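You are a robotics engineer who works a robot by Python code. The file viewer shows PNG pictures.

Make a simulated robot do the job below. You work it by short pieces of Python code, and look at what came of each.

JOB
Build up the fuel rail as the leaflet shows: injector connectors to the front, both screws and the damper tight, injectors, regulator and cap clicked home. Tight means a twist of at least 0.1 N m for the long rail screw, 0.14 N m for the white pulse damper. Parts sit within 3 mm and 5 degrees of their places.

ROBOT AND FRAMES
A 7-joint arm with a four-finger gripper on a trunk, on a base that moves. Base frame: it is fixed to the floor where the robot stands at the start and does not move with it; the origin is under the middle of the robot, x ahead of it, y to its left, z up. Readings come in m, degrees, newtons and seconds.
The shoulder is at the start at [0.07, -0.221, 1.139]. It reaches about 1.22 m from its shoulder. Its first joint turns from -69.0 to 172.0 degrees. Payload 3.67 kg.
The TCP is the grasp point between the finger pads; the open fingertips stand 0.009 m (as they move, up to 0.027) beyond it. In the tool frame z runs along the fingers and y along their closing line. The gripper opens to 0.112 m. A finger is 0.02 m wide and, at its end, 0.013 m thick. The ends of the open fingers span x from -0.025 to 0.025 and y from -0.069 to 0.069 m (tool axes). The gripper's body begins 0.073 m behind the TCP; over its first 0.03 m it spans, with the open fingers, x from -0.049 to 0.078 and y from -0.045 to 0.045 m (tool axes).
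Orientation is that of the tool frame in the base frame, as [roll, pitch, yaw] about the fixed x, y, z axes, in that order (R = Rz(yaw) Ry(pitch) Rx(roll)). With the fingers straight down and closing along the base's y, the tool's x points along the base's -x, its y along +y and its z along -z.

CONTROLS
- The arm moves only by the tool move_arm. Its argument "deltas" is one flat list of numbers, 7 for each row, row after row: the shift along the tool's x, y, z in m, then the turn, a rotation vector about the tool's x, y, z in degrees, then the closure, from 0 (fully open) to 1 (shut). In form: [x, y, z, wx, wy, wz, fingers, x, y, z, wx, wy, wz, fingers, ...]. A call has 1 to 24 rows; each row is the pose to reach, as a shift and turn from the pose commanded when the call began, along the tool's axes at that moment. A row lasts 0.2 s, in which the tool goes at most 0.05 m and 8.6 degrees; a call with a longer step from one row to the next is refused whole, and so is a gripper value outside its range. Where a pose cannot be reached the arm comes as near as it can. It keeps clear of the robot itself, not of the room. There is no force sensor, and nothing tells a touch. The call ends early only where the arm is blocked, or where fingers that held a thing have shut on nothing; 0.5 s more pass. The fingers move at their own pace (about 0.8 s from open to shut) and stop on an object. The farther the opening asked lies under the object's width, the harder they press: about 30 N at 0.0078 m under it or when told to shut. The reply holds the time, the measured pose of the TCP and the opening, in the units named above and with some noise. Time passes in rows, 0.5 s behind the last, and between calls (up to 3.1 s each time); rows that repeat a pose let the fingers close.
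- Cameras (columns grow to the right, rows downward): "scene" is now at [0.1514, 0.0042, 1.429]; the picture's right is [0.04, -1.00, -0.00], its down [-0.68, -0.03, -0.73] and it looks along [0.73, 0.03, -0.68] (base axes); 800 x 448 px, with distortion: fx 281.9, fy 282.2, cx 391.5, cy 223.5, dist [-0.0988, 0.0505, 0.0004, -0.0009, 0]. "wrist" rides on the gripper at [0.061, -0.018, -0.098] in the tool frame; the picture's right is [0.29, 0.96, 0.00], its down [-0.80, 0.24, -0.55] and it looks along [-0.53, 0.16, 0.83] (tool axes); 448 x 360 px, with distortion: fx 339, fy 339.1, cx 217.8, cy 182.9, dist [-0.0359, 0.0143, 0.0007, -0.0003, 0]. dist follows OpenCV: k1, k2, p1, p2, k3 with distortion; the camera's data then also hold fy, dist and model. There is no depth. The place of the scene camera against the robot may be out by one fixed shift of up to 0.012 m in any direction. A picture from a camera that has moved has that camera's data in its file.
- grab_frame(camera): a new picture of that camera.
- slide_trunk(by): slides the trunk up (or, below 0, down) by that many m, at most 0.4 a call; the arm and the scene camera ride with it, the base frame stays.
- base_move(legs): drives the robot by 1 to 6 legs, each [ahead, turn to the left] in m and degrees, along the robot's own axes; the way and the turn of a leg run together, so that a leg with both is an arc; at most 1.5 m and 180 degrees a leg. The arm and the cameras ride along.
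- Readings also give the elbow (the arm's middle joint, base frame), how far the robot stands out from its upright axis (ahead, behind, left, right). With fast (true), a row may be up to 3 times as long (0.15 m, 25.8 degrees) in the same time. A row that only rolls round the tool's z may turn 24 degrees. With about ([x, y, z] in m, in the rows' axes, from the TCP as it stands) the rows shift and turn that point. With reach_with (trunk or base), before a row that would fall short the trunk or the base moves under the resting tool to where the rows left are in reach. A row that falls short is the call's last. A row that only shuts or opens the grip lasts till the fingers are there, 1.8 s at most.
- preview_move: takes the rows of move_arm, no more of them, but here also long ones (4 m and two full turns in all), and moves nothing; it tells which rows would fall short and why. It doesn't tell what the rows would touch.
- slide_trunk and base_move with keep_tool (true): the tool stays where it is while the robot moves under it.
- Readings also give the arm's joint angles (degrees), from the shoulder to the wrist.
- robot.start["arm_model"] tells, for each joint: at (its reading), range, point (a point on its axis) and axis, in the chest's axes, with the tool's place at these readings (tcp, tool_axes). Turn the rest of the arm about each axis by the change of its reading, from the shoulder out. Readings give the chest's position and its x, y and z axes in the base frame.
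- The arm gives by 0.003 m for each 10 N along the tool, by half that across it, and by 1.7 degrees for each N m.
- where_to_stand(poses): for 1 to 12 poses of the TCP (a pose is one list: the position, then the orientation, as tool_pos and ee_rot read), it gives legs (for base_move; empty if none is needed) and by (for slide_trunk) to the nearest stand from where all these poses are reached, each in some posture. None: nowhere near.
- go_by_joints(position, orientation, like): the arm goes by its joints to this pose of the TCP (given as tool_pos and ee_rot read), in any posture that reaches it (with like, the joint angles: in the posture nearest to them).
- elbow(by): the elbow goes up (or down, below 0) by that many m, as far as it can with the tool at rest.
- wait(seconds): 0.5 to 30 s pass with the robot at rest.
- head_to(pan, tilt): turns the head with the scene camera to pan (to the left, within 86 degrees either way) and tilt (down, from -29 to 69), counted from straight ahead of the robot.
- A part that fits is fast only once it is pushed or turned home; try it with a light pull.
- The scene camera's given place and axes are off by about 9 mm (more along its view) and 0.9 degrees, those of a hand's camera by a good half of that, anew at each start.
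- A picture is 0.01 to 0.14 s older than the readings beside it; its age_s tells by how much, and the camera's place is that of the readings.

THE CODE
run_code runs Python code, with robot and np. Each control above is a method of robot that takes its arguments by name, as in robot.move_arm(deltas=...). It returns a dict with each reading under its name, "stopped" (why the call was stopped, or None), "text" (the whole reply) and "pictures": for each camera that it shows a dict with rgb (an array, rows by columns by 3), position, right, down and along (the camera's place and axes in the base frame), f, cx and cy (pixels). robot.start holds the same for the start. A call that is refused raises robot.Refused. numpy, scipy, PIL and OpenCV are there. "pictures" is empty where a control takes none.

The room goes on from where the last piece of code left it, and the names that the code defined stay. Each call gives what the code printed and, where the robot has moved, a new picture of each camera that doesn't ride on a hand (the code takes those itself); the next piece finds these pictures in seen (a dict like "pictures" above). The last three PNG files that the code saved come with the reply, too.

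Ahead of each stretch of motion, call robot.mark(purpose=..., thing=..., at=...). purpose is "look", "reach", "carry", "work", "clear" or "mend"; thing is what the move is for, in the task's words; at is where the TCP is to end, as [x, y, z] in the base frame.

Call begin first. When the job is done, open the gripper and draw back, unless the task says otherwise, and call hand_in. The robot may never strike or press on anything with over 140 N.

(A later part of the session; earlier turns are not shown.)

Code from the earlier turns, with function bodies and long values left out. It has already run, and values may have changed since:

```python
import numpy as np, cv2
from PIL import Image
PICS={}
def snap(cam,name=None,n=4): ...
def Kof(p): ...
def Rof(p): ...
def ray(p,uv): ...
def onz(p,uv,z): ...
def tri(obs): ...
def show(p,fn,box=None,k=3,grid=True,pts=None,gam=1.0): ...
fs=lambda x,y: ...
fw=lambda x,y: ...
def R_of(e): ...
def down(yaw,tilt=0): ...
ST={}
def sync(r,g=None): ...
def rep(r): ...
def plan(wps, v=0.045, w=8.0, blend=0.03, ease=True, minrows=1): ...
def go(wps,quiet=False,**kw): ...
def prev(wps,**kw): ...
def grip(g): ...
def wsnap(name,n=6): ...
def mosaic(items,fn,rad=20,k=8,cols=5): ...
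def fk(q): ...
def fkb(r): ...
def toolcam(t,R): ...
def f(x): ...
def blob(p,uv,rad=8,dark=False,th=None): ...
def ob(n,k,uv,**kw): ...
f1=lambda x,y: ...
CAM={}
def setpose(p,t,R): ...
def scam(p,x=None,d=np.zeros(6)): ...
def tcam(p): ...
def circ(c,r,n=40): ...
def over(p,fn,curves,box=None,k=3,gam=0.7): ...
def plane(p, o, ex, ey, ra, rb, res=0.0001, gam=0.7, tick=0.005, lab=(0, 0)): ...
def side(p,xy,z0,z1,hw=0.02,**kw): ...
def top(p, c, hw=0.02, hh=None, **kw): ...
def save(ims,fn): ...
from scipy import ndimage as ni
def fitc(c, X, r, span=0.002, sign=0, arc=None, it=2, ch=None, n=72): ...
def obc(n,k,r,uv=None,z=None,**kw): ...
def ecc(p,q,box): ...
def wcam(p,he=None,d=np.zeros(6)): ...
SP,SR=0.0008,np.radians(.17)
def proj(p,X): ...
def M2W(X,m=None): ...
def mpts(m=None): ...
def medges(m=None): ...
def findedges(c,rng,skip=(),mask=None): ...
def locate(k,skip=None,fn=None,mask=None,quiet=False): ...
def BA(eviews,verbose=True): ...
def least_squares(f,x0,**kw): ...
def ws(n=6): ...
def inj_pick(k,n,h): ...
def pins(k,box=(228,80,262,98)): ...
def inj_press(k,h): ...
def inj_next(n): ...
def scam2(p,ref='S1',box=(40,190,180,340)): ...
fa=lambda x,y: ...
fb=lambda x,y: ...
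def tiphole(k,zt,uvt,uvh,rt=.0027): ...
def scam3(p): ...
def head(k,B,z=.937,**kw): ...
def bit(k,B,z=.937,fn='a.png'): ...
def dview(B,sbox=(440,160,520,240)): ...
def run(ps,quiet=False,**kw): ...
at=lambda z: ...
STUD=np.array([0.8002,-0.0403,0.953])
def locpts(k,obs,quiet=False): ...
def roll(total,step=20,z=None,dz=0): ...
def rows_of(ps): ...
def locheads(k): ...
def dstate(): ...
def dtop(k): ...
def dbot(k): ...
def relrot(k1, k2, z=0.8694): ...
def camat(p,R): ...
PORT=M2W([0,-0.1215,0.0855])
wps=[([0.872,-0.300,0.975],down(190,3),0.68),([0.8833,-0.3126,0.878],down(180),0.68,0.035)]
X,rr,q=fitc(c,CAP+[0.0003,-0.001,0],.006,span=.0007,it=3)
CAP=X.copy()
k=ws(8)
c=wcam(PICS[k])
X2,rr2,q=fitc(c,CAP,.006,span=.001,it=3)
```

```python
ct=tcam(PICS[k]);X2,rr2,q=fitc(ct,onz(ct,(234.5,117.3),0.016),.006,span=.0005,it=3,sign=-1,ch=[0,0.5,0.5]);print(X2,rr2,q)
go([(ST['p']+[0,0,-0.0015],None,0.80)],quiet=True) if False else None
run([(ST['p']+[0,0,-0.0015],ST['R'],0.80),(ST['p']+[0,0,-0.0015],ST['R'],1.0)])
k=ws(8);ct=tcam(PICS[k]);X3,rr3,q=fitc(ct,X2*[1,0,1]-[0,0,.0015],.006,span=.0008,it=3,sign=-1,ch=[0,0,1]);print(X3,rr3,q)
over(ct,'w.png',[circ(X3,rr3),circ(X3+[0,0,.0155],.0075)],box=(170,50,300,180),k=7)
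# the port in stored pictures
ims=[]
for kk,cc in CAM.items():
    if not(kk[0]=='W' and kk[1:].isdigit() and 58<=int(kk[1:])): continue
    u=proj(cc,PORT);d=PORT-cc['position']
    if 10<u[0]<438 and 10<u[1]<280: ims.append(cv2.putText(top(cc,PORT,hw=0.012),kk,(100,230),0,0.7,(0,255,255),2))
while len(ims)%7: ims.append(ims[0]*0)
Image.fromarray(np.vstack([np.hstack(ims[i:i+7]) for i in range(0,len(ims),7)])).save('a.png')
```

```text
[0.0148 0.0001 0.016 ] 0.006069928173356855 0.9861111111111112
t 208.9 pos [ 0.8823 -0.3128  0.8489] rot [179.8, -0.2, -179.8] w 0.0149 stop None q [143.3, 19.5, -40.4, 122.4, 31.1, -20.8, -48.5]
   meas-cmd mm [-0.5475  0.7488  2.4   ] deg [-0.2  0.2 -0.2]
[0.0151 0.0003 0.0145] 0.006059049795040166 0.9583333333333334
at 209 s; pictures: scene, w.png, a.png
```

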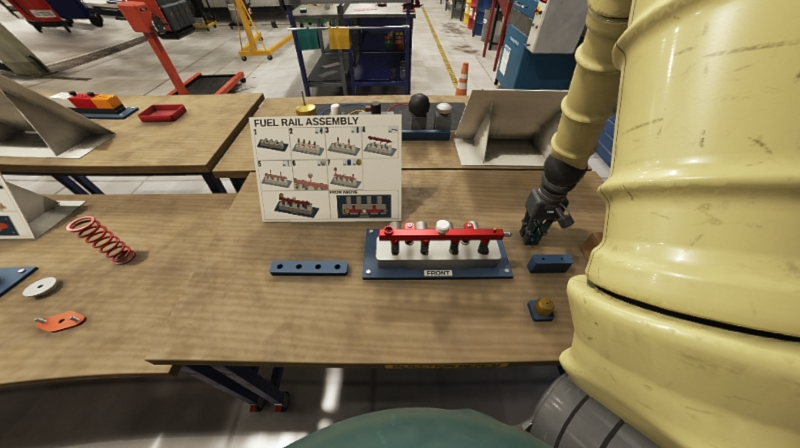

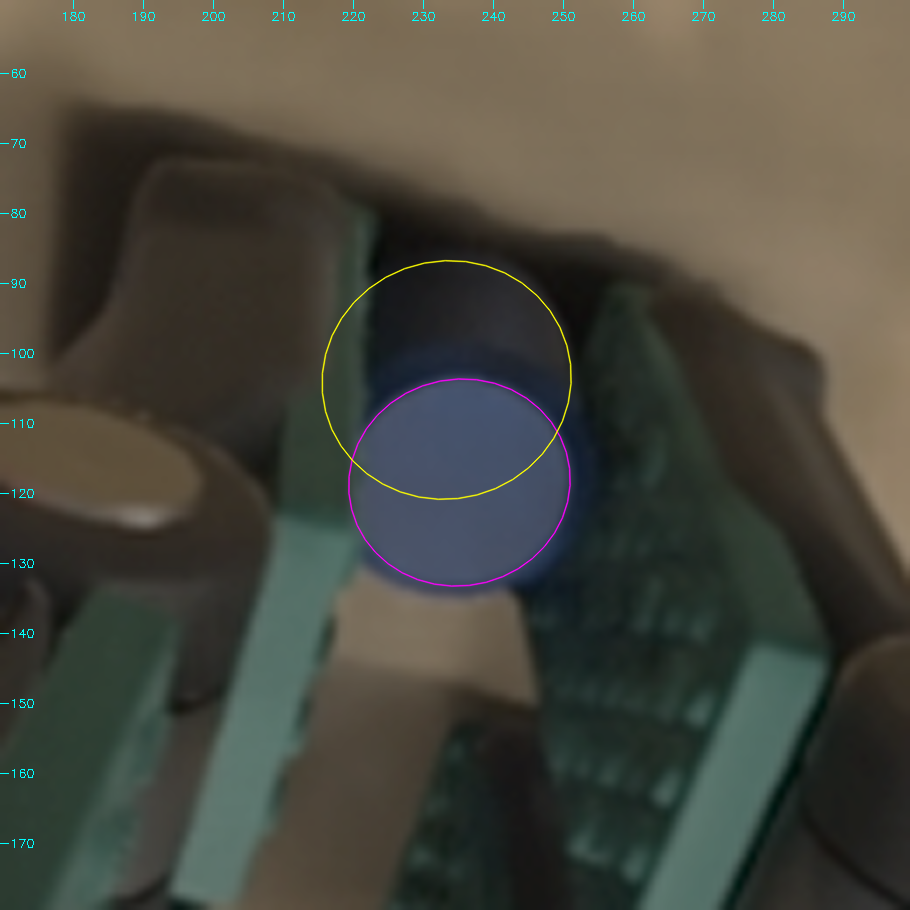

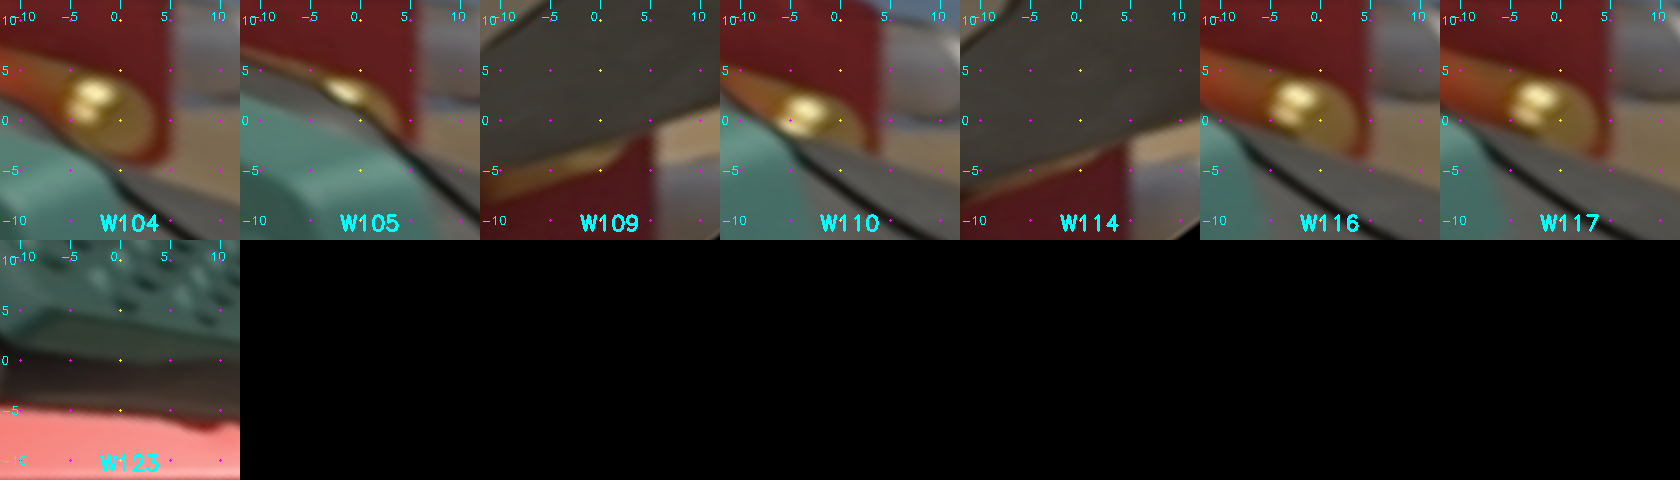

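```python
CAPT=X3.copy()
ST['p']=ST['p']+np.array([0.0003,0.0006,0.002])  # undo the earlier re-basing
wps=[([0.880,-0.300,0.96],down(180),1.0),([0.845,-0.215,1.015],None,None),([0.8255,-0.162,1.005],None,None,0.03)]
prev(wps,blend=0.05)
robot.mark(purpose='carry',thing='blue cap',at=[0.816,-0.162,0.975])
go(wps,blend=0.05)
k=ws(8);c=locate(k);over(c,'w.png',[circ(PORT,.0035),circ(PORT-[0,0,.012],.0035)],k=3)
save([top(c,PORT),side(c,PORT[:2],0.92,0.98)],'a.png')
print(fitc(tcam(PICS[k]),CAPT,.006,span=.0006,it=3,sign=-1,ch=[0,0,1]))
```

```text
8 every row is in reach
t 211.0 pos [ 0.8253 -0.161   1.0047] rot [179.8, -0.1, -179.8] w 0.0149 stop None q [155.9, -6.9, -37.0, 133.8, 35.2, -35.5, -38.5]
   meas-cmd mm [-0.2  1.  -0.3] deg [-0.2  0.1 -0.2]
W127 n 95 / 100 {'b': 28, 'e': 13, 'f': 26, 'l': 28} rms 0.25 TCP [ 0.824  -0.1617  1.0036] rot [-179.97    0.06 -179.86] est-read [-1.3 -0.7 -1.1] est-cmd [-1.5  0.3 -1.4]
(array([0.0151, 0.0003, 0.0145]), np.float64(0.006031492394524737), np.float64(0.9166666666666666))
at 211 s; pictures: scene, w.png, a.png
```

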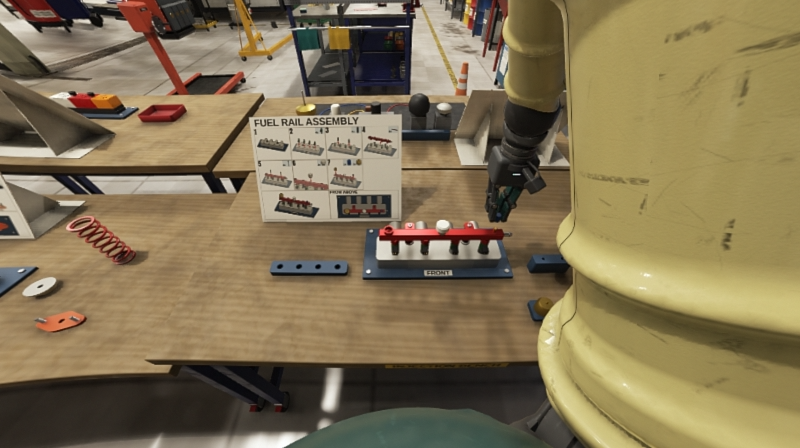

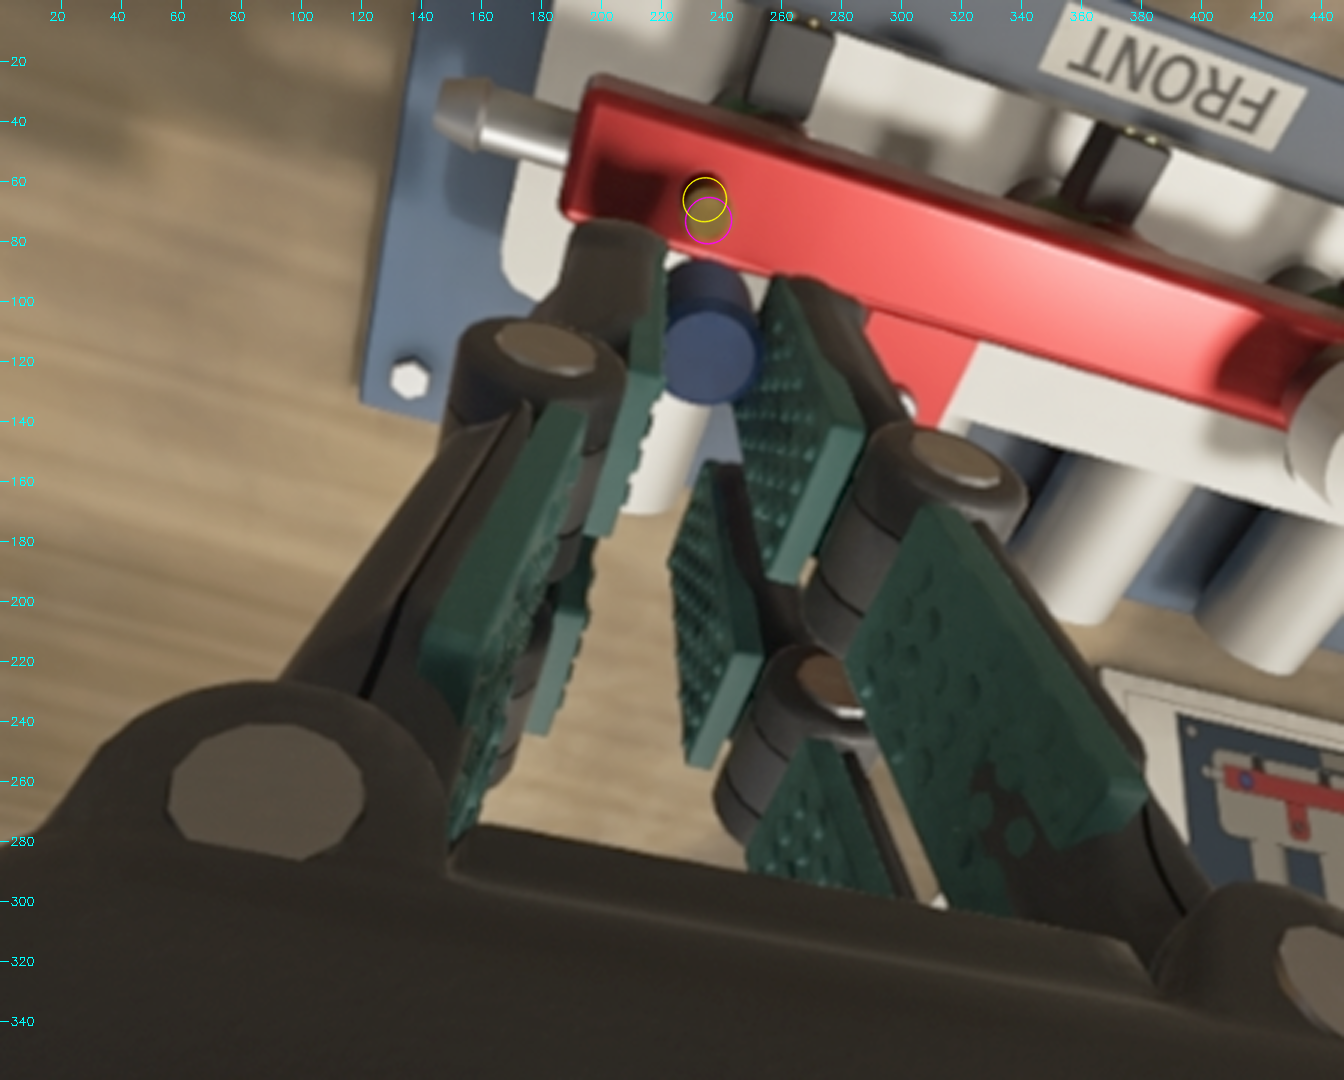

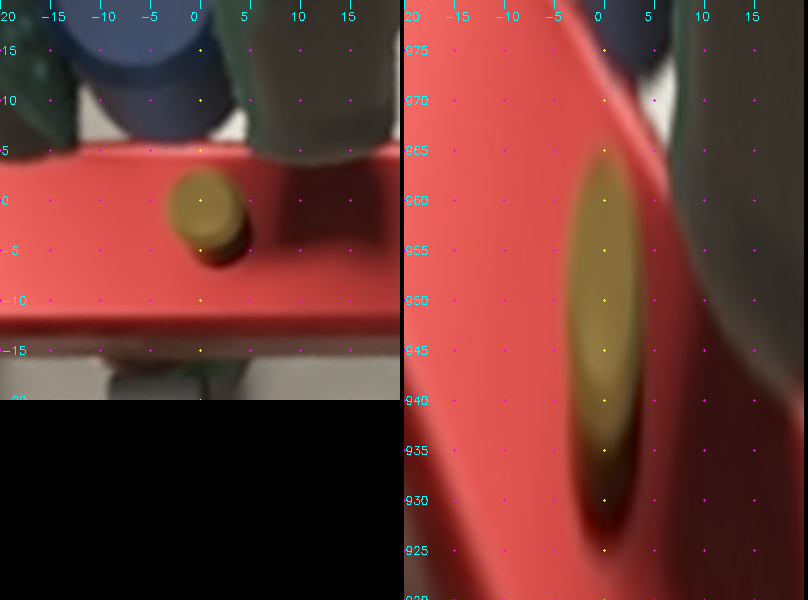

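```python
PORT=np.array([0.8008,-0.1620,0.953])
ST['p']=c['ep'].copy()
T=np.r_[PORT[:2]-down(180).apply(CAPT)[:2],0.9865];print(T)
go([(T,down(180),1.0,0.012)])
k=ws(8);c=locate(k);print('cap - port',((c['ep']+c['eR'].apply(CAPT+[0,0,.0165])-PORT)*1e3).round(1))
over(c,'w.png',[circ(PORT,.0035),circ(PORT-[0,0,.010],.0035)],box=(170,40,300,170),k=7)
```

```text
[ 0.8159 -0.1623  0.9865]
t 211.9 pos [ 0.8164 -0.1619  0.9875] rot [179.8, -0.1, -179.8] w 0.0149 stop None q [155.4, -5.4, -36.1, 135.1, 35.9, -32.6, -39.4]
   meas-cmd mm [0.5121 0.3747 1.    ] deg [-0.2  0.1 -0.2]
W128 n 96 / 100 {'b': 20, 'e': 12, 'f': 31, 'l': 33} rms 0.26 TCP [ 0.817  -0.1627  0.9875] rot [ 179.98    0.1  -179.85] est-read [ 0.6 -0.8 -0. ] est-cmd [ 1.1 -0.4  1. ]
cap - port [ 1.2 -0.5  3.5]
at 212 s; pictures: scene, w.png
```

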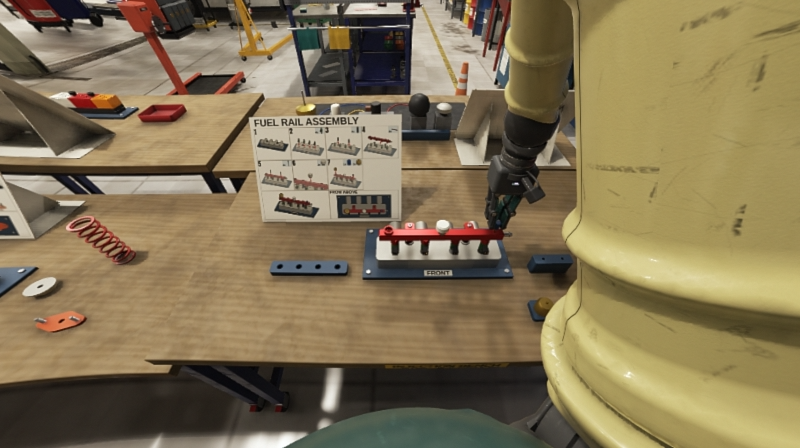

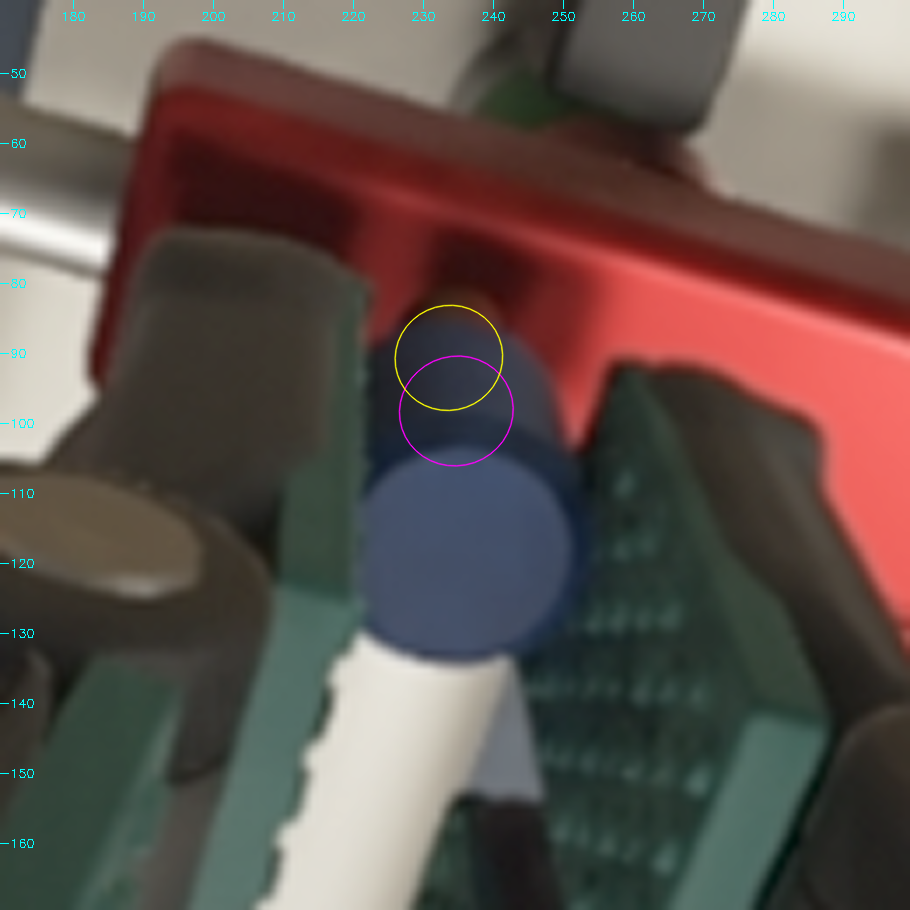

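```python
ST['p']=c['ep'].copy();T=T+[-0.0003,0.0002,0]
robot.mark(purpose='work',thing='blue cap',at=[T[0],T[1],0.974])
run([(np.r_[T[:2],z],down(180),1.0) for z in (0.986,0.9825,0.979,0.9755,0.972)])
def capstate():
    k=ws(8);c=locate(k);X,rr,q=fitc(tcam(PICS[k]),CAPT,.006,span=.0012,it=4,sign=-1,ch=[-.5,0,1]);print('in hand',X*1e3,round(rr*1e3,2),round(q,2),'cap top',((c['ep']+c['eR'].apply(X))*1e3).round(1));return k,c
k,c=capstate();over(tcam(PICS[k]),'w.png',[circ(CAPT,.006)],box=(170,40,300,170),k=7)
```

```text
t 213.1 pos [ 0.8153 -0.1613  0.9754] rot [179.8, -0.1, -179.8] w 0.0149 stop None q [154.6, -4.1, -35.2, 135.5, 36.5, -30.6, -39.7]
   meas-cmd mm [-0.2879  0.7747  3.4   ] deg [-0.2  0.1 -0.2]
W129 n 89 / 98 {'b': 23, 'e': 10, 'f': 33, 'l': 23} rms 0.17 TCP [ 0.8153 -0.162   0.975 ] rot [ 180.      0.1  -179.85] est-read [ 0.  -0.7 -0.4] est-cmd [-0.3  0.   3. ]
in hand [15.1414  0.2658 14.5   ] 6.01 0.93 cap top [ 800.2 -161.8  960.5]
at 213 s; pictures: scene, w.png
```

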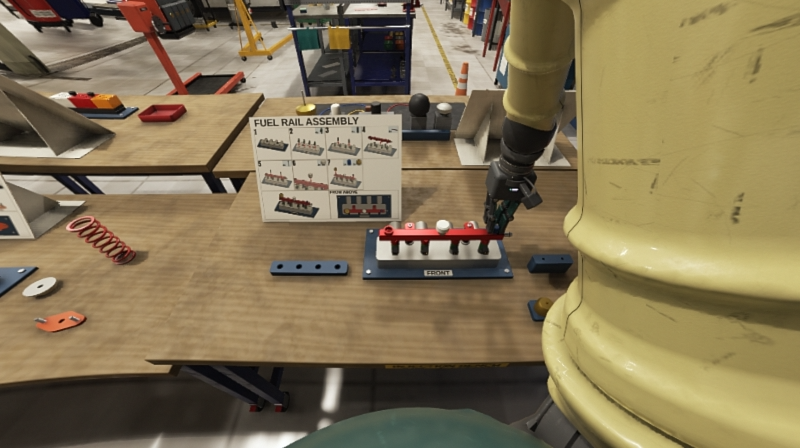

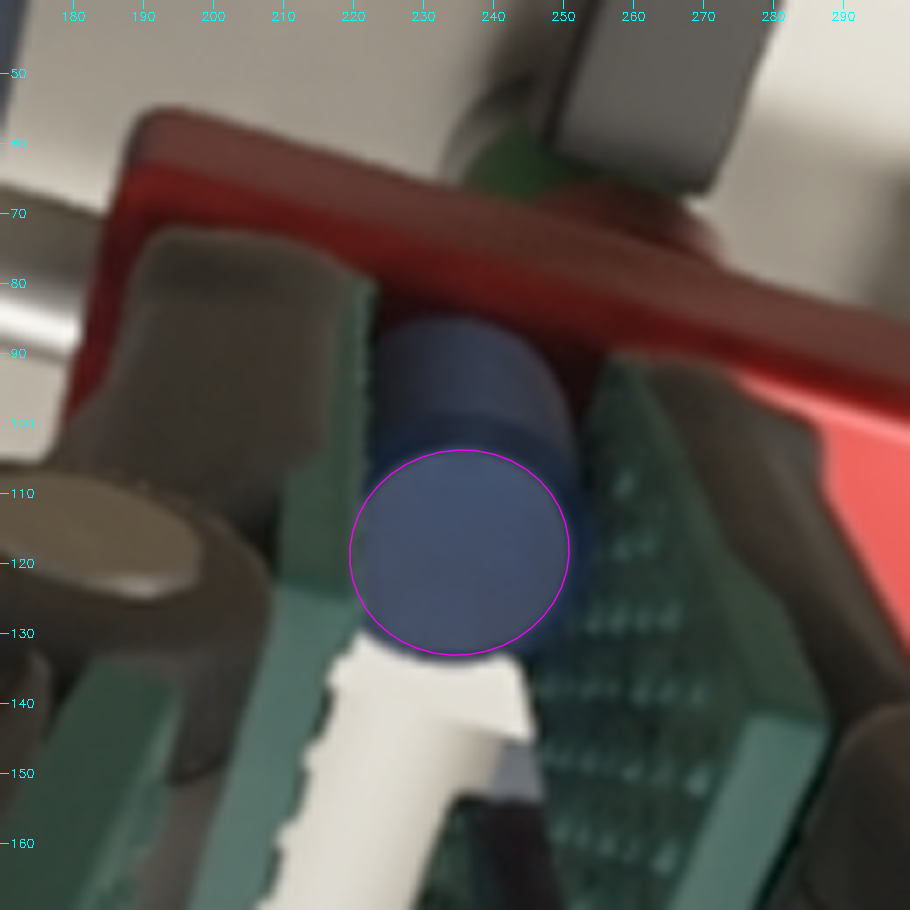

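```python
run([(np.r_[T[:2],z],down(180),1.0) for z in (0.969,0.9665,0.9645)])
k,c=capstate();kP=k;zs=c['ep'][2];over(tcam(PICS[k]),'a.png',[circ(CAPT,.006)],box=(170,40,300,170),k=7)
run([(np.r_[T[:2],z],down(180),1.0) for z in (0.970,zs,zs+0.0022)])
k,c=capstate();over(tcam(PICS[k]),'w.png',[circ(CAPT,.006)],box=(170,40,300,170),k=7)
```

```text
t 214.0 pos [ 0.8168 -0.1624  0.9726] rot [-180.0, -0.3, -179.8] w 0.0149 stop None q [154.1, -3.9, -35.1, 135.3, 36.4, -30.5, -39.5]
   meas-cmd mm [ 1.2121 -0.3253  8.1   ] deg [ 0.   0.3 -0.2]
W130 n 86 / 94 {'b': 23, 'e': 10, 'f': 30, 'l': 23} rms 0.15 TCP [ 0.8158 -0.162   0.9725] rot [-179.98   -0.19 -179.95] est-read [-1.   0.4 -0.1] est-cmd [0.2 0.  8. ]
in hand [14.4076  0.4461 14.5   ] 6.1 0.9 cap top [ 801.3 -161.6  958. ]
t 214.8 pos [ 0.8154 -0.1618  0.9757] rot [179.9, 0.0, -179.8] w 0.0149 stop None q [154.7, -4.1, -35.2, 135.6, 36.3, -30.4, -39.6]
   meas-cmd mm [-0.1879  0.2747  1.0118] deg [-0.1  0.  -0.2]
W131 n 89 / 99 {'b': 23, 'e': 10, 'f': 33, 'l': 23} rms 0.14 TCP [ 0.8149 -0.162   0.9746] rot [-179.97    0.11 -179.87] est-read [-0.5 -0.2 -1.1] est-cmd [-0.6  0.1 -0.1]
in hand [14.0276  0.6345 14.5   ] 6.13 0.76 cap top [ 800.9 -161.4  960.1]
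at 215 s; pictures: scene, a.png, w.png
```

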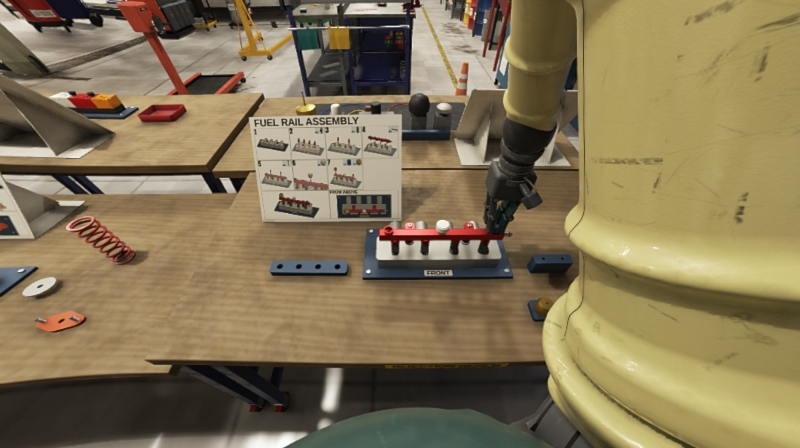

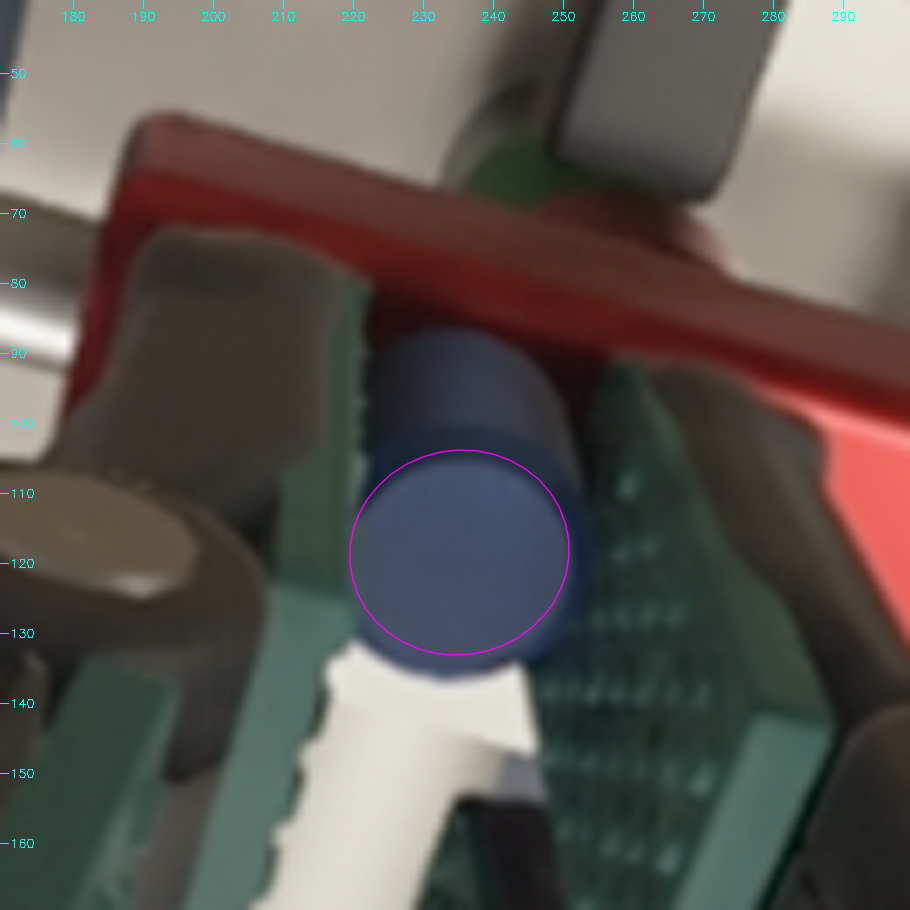

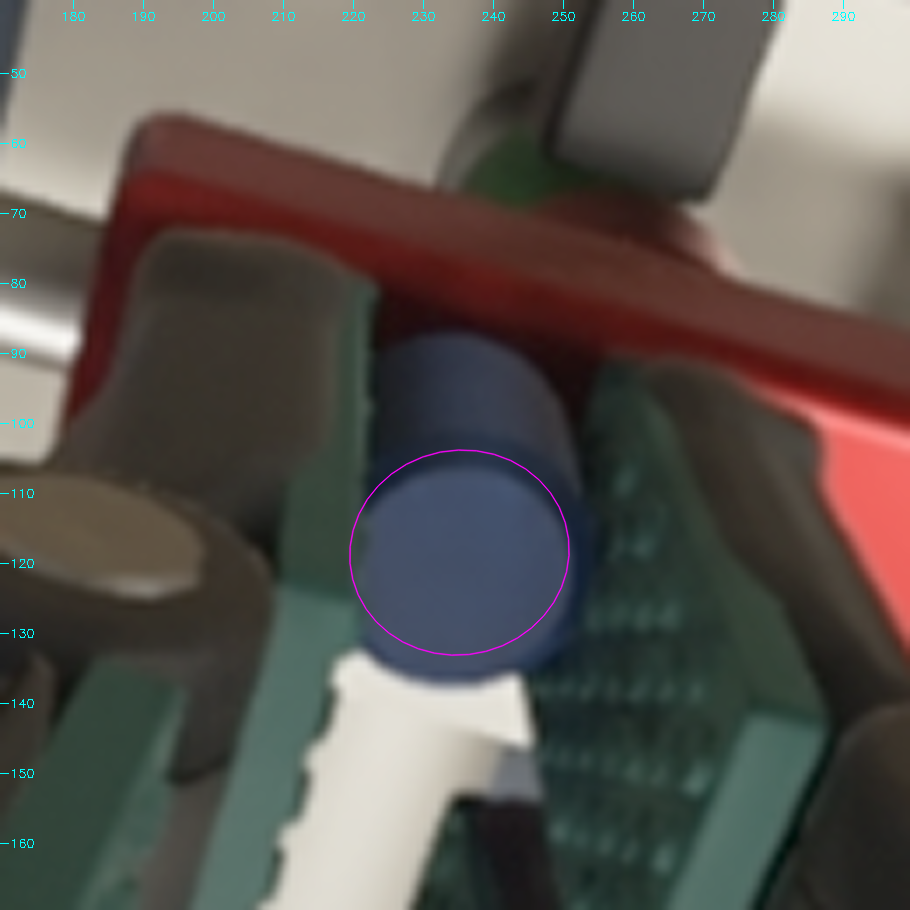

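```python
print(SP,SR)
SP0=SP;SP=0.005
for kk in ['W127','W128','W129','W130','W131']:
    cc=locate(kk)
    ct=tcam(PICS[kk]);X,rr,q=fitc(ct,CAPT,.006,span=.0012,it=4,sign=-1,ch=[-.5,0,1],arc=(-60,130))
    # rail front lower edge offset
    g=ni.spline_filter(cc['rgb'].astype(float)@[1,-1,0]);xs=np.linspace(0.805,0.815,101);o=[]
    for y in np.linspace(-0.095,-0.07,8):
        uv=proj(cc,np.c_[xs,0*xs+y,0*xs+0.942]);o.append(xs[np.gradient(ni.map_coordinates(g,[uv[:,1],uv[:,0]],prefilter=False)).argmin()])
    print('   ',X*1e3,rr*1e3,q,'rail back edge',np.round(np.median(o)*1e3,2))
SP=SP0
save([top(CAM[kk],np.r_[PORT[:2],0.943],hw=0.022) for kk in ['W127','W129','W130','W131']],'a.png')
p=snap('scene','Sy',12);show(p,'s.png',box=(470,190,530,260),k=14)
```

```text
0.0008 0.0029670597283903604
W127 n 98 / 100 {'b': 28, 'e': 13, 'f': 26, 'l': 31} rms 0.26 TCP [ 0.8236 -0.1617  1.0035] rot [-180.      0.24 -179.83] est-read [-1.7 -0.7 -1.2] est-cmd [-1.9  0.3 -1.5]
    [14.9728  0.2263 14.5   ] 6.142421900021003 0.9583333333333334 rail back edge 809.7
W128 n 98 / 100 {'b': 20, 'e': 12, 'f': 31, 'l': 35} rms 0.28 TCP [ 0.817  -0.1628  0.9874] rot [ 179.96    0.11 -179.85] est-read [ 0.6 -0.9 -0.1] est-cmd [ 1.1 -0.5  0.9]
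    [14.9529  0.232  14.5   ] 6.15363978337839 0.9583333333333334 rail back edge 809.6
W129 n 89 / 98 {'b': 23, 'e': 10, 'f': 33, 'l': 23} rms 0.16 TCP [ 0.8152 -0.1621  0.975 ] rot [ 179.97    0.16 -179.84] est-read [-0.1 -0.8 -0.4] est-cmd [-0.4 -0.   3. ]
    [14.9772  0.2326 14.5   ] 6.133362287205447 0.9861111111111112 rail back edge 809.8
W130 n 87 / 95 {'b': 23, 'e': 10, 'f': 31, 'l': 23} rms 0.13 TCP [ 0.8155 -0.1619  0.9727] rot [-179.9    -0.08 -179.94] est-read [-1.3  0.5  0.1] est-cmd [-0.1  0.2  8.2]
    [14.3023  0.4144 14.5   ] 6.1787818715821325 0.9305555555555556 rail back edge 809.75
W131 n 89 / 99 {'b': 23, 'e': 10, 'f': 33, 'l': 23} rms 0.14 TCP [ 0.8148 -0.162   0.9746] rot [-179.99    0.17 -179.85] est-read [-0.6 -0.2 -1.1] est-cmd [-0.8  0.  -0.1]
    [13.8741  0.6085 14.5   ] 6.238893763122546 0.9305555555555556 rail back edge 809.7
at 215 s; pictures: a.png, s.png
```

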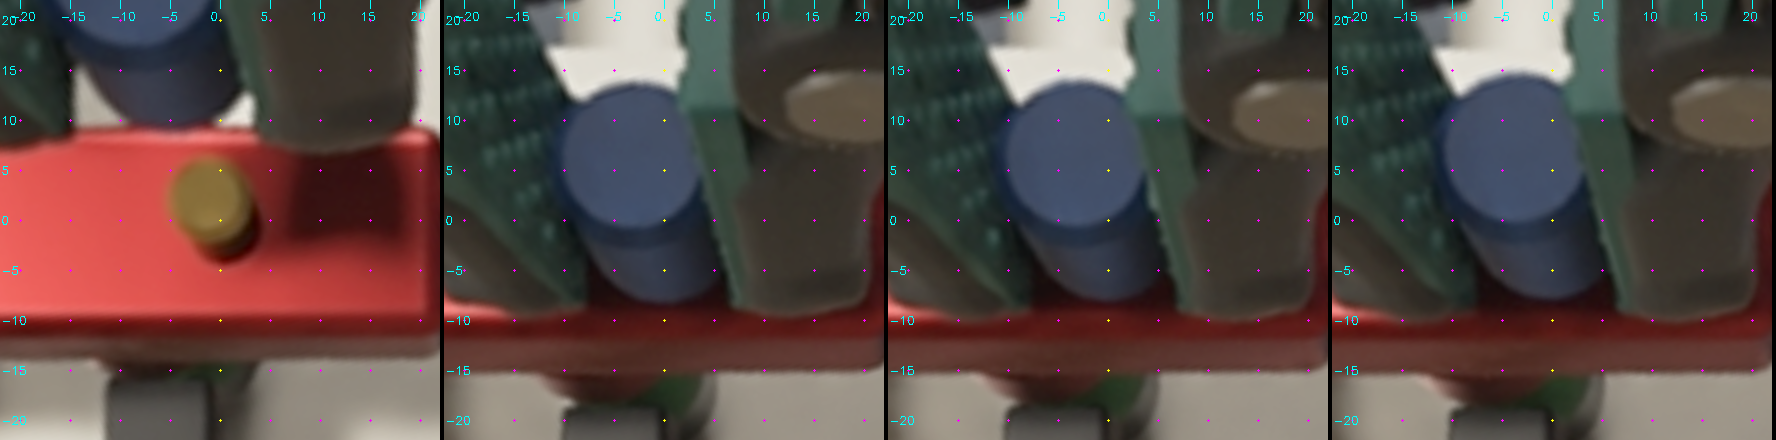

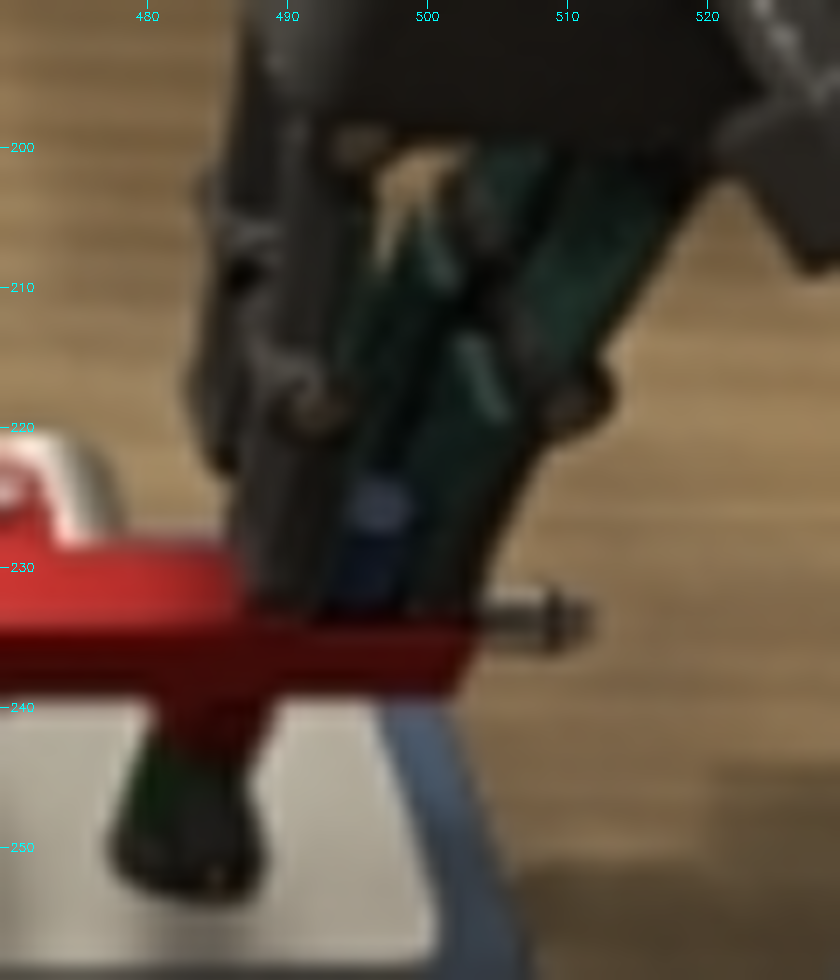

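```python
def capstate():
    k=ws(10);c=locate(k);ct=tcam(PICS[k]);X,rr,q=fitc(ct,[0.0139,0.0006,0.0145],.0062,span=.0012,it=4,sign=-1,ch=[-.5,0,1],arc=(-60,130))
    o,d=ray(ct,proj(ct,X));Xh=o+d*(0.01497-o[0])/d[0]
    print('in hand',(Xh*1e3).round(2),round(rr*1e3,2),round(q,2),'cap top',((c['ep']+c['eR'].apply(Xh))*1e3).round(1));return k,c
run([(np.r_[T[:2],0.9765],down(180),1.0)])
k,c=capstate()
save([top(CAM[kk],np.r_[PORT[:2],0.943],hw=0.022) for kk in ['W129','W130','W131',k]],'a.png')
```

```text
t 215.3 pos [ 0.8155 -0.1627  0.9762] rot [179.9, -0.1, -179.8] w 0.0149 stop None q [154.8, -4.2, -35.3, 135.5, 36.1, -30.8, -39.5]
   meas-cmd mm [-0.0879 -0.6253 -0.3   ] deg [-0.1  0.1 -0.2]
W132 n 89 / 98 {'b': 23, 'e': 10, 'f': 33, 'l': 23} rms 0.17 TCP [ 0.8152 -0.1625  0.9759] rot [ 179.96    0.05 -179.84] est-read [-0.3  0.2 -0.3] est-cmd [-0.4 -0.4 -0.6]
in hand [14.97  0.11 11.78] 6.25 0.94 cap top [ 800.3 -162.4  964.1]
at 215 s; pictures: scene, a.png
```

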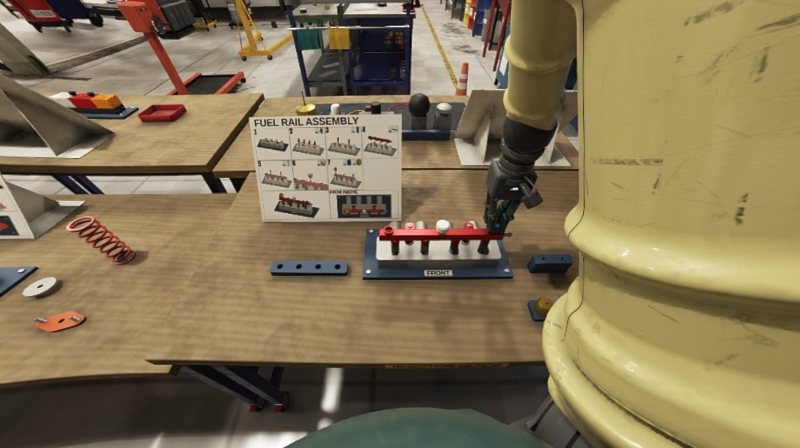

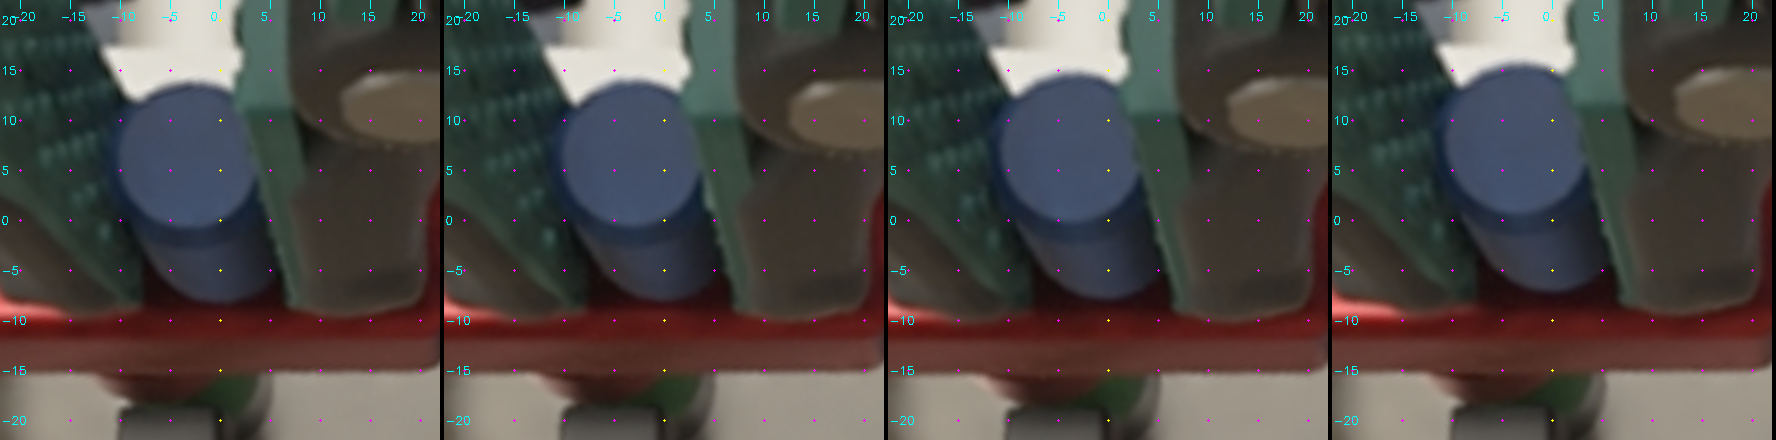

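```python
robot.mark(purpose='mend',thing='blue cap',at=[T[0],T[1],0.972])
run([(np.r_[T[:2],z],down(180),1.0) for z in (0.983,0.991,0.994)])
k,c=capstate()
over(c,'w.png',[circ([0.8002,-0.162,0.953],.0035),circ([0.8002,-0.162,0.943],.0035)],box=(170,40,300,170),k=7)
cc=CAM['W127'];print(fitc(cc,[0.8005,-0.162,0.953],.0036,span=.001,it=3,sign=-1,ch=[-.5,1,-.5],arc=(-80,140)))
```

```text
t 216.3 pos [ 0.815  -0.1618  0.9931] rot [179.9, -0.1, -179.7] w 0.0149 stop None q [156.2, -5.7, -36.2, 135.3, 35.0, -33.1, -38.7]
   meas-cmd mm [-0.5879  0.2747 -0.9   ] deg [-0.1  0.1 -0.3]
W133 n 101 / 103 {'b': 20, 'e': 12, 'f': 34, 'l': 35} rms 0.28 TCP [ 0.8143 -0.1626  0.9926] rot [-179.92   -0.   -179.86] est-read [-0.7 -0.8 -0.5] est-cmd [-1.3 -0.5 -1.4]
in hand [14.97  0.1  11.72] 6.26 0.92 cap top [ 799.3 -162.5  980.9]
(array([ 0.8003, -0.1623,  0.953 ]), np.float64(0.003980457305668106), np.float64(1.0))
at 216 s; pictures: scene, w.png
```

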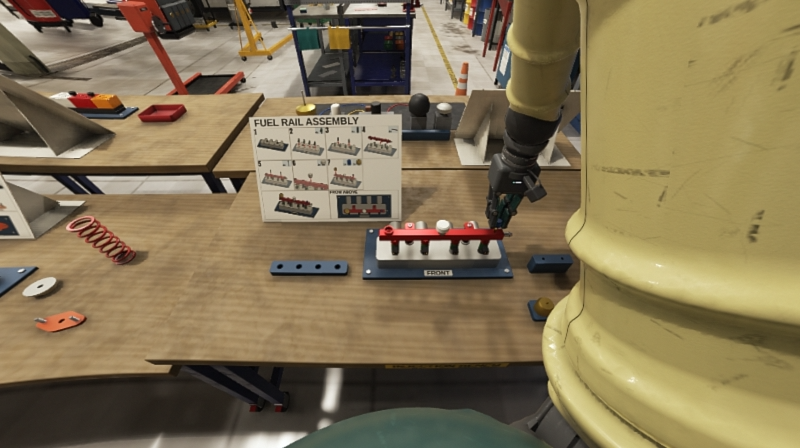

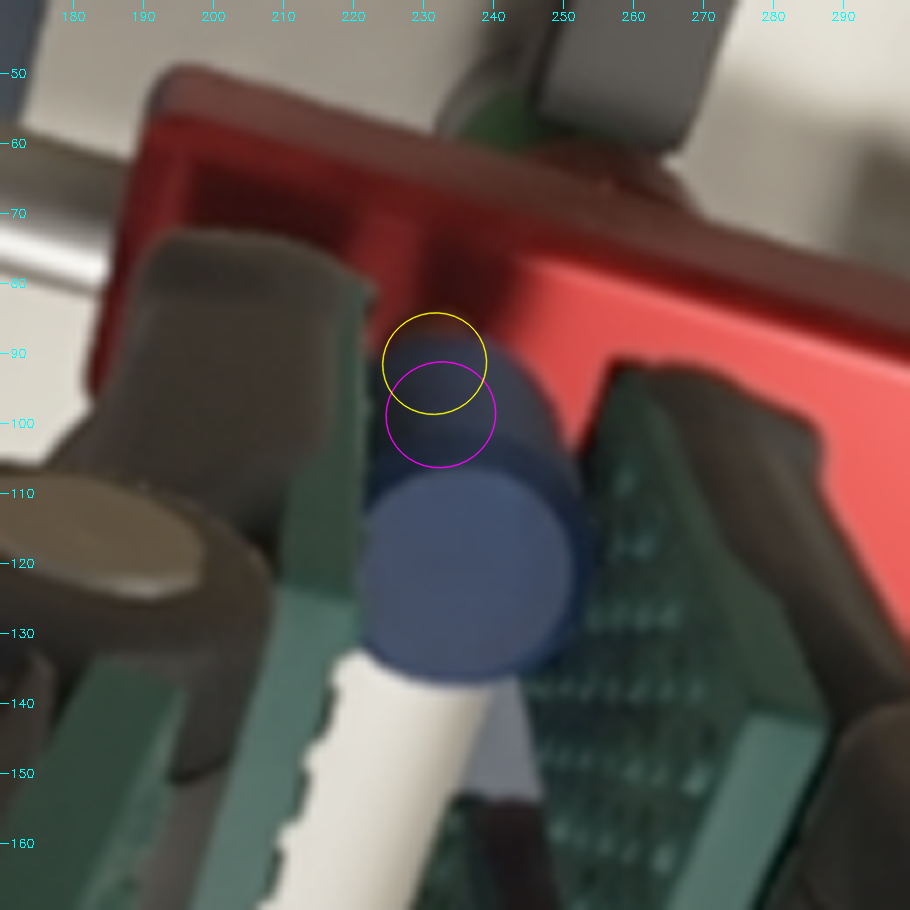

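```python
T=np.array([0.8156,-0.1622,0])
run([(np.r_[T[:2],z],down(180),1.0) for z in (0.988,0.983,0.978,0.9735)])
k1,c=capstate()
run([(np.r_[T[:2],0.9715],down(180),1.0)])
k2,c=capstate()
run([(np.r_[T[:2],0.9690],down(180),1.0)])
k3,c=capstate()
save([top(CAM[kk],np.r_[PORT[:2],0.943],hw=0.022) for kk in ['W129',k1,k2,k3]],'a.png')
```

```text
t 217.3 pos [ 0.8149 -0.162   0.9724] rot [179.8, -0.1, -179.8] w 0.0149 stop None q [154.6, -4.1, -35.3, 135.7, 36.8, -30.4, -40.1]
   meas-cmd mm [-0.7  0.2 -1.1] deg [-0.2  0.1 -0.2]
W134 n 87 / 97 {'b': 22, 'e': 10, 'f': 32, 'l': 23} rms 0.21 TCP [ 0.8152 -0.1626  0.9743] rot [ 179.85    0.09 -179.87] est-read [ 0.3 -0.6  1.9] est-cmd [-0.4 -0.4  0.8]
in hand [14.97  0.13 11.85] 6.24 0.96 cap top [ 800.2 -162.4  962.5]
t 217.8 pos [ 0.8147 -0.1618  0.9723] rot [179.9, 0.0, -179.8] w 0.0149 stop None q [154.4, -4.0, -35.2, 135.6, 36.8, -30.3, -40.1]
   meas-cmd mm [-0.9  0.4  0.8] deg [-0.1  0.  -0.2]
W135 n 87 / 96 {'b': 21, 'e': 10, 'f': 33, 'l': 23} rms 0.16 TCP [ 0.8149 -0.1623  0.9731] rot [ 179.98    0.15 -179.9 ] est-read [ 0.2 -0.5  0.8] est-cmd [-0.7 -0.1  1.6]
in hand [14.97  0.12 11.86] 6.27 0.96 cap top [ 799.9 -162.2  961.2]
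t 218.2 pos [ 0.8147 -0.1618  0.9721] rot [179.9, -0.1, -179.8] w 0.0149 stop None q [154.4, -4.0, -35.2, 135.6, 36.8, -30.3, -40.0]
   meas-cmd mm [-0.9  0.4  3.1] deg [-0.1  0.1 -0.2]
W136 n 88 / 97 {'b': 22, 'e': 10, 'f': 33, 'l': 23} rms 0.16 TCP [ 0.815  -0.1623  0.9729] rot [ 179.99    0.1  -179.9 ] est-read [ 0.3 -0.5  0.8] est-cmd [-0.6 -0.1  3.9]
in hand [14.97  0.14 11.91] 6.24 0.89 cap top [ 800.  -162.2  960.9]
at 218 s; pictures: scene, a.png
```

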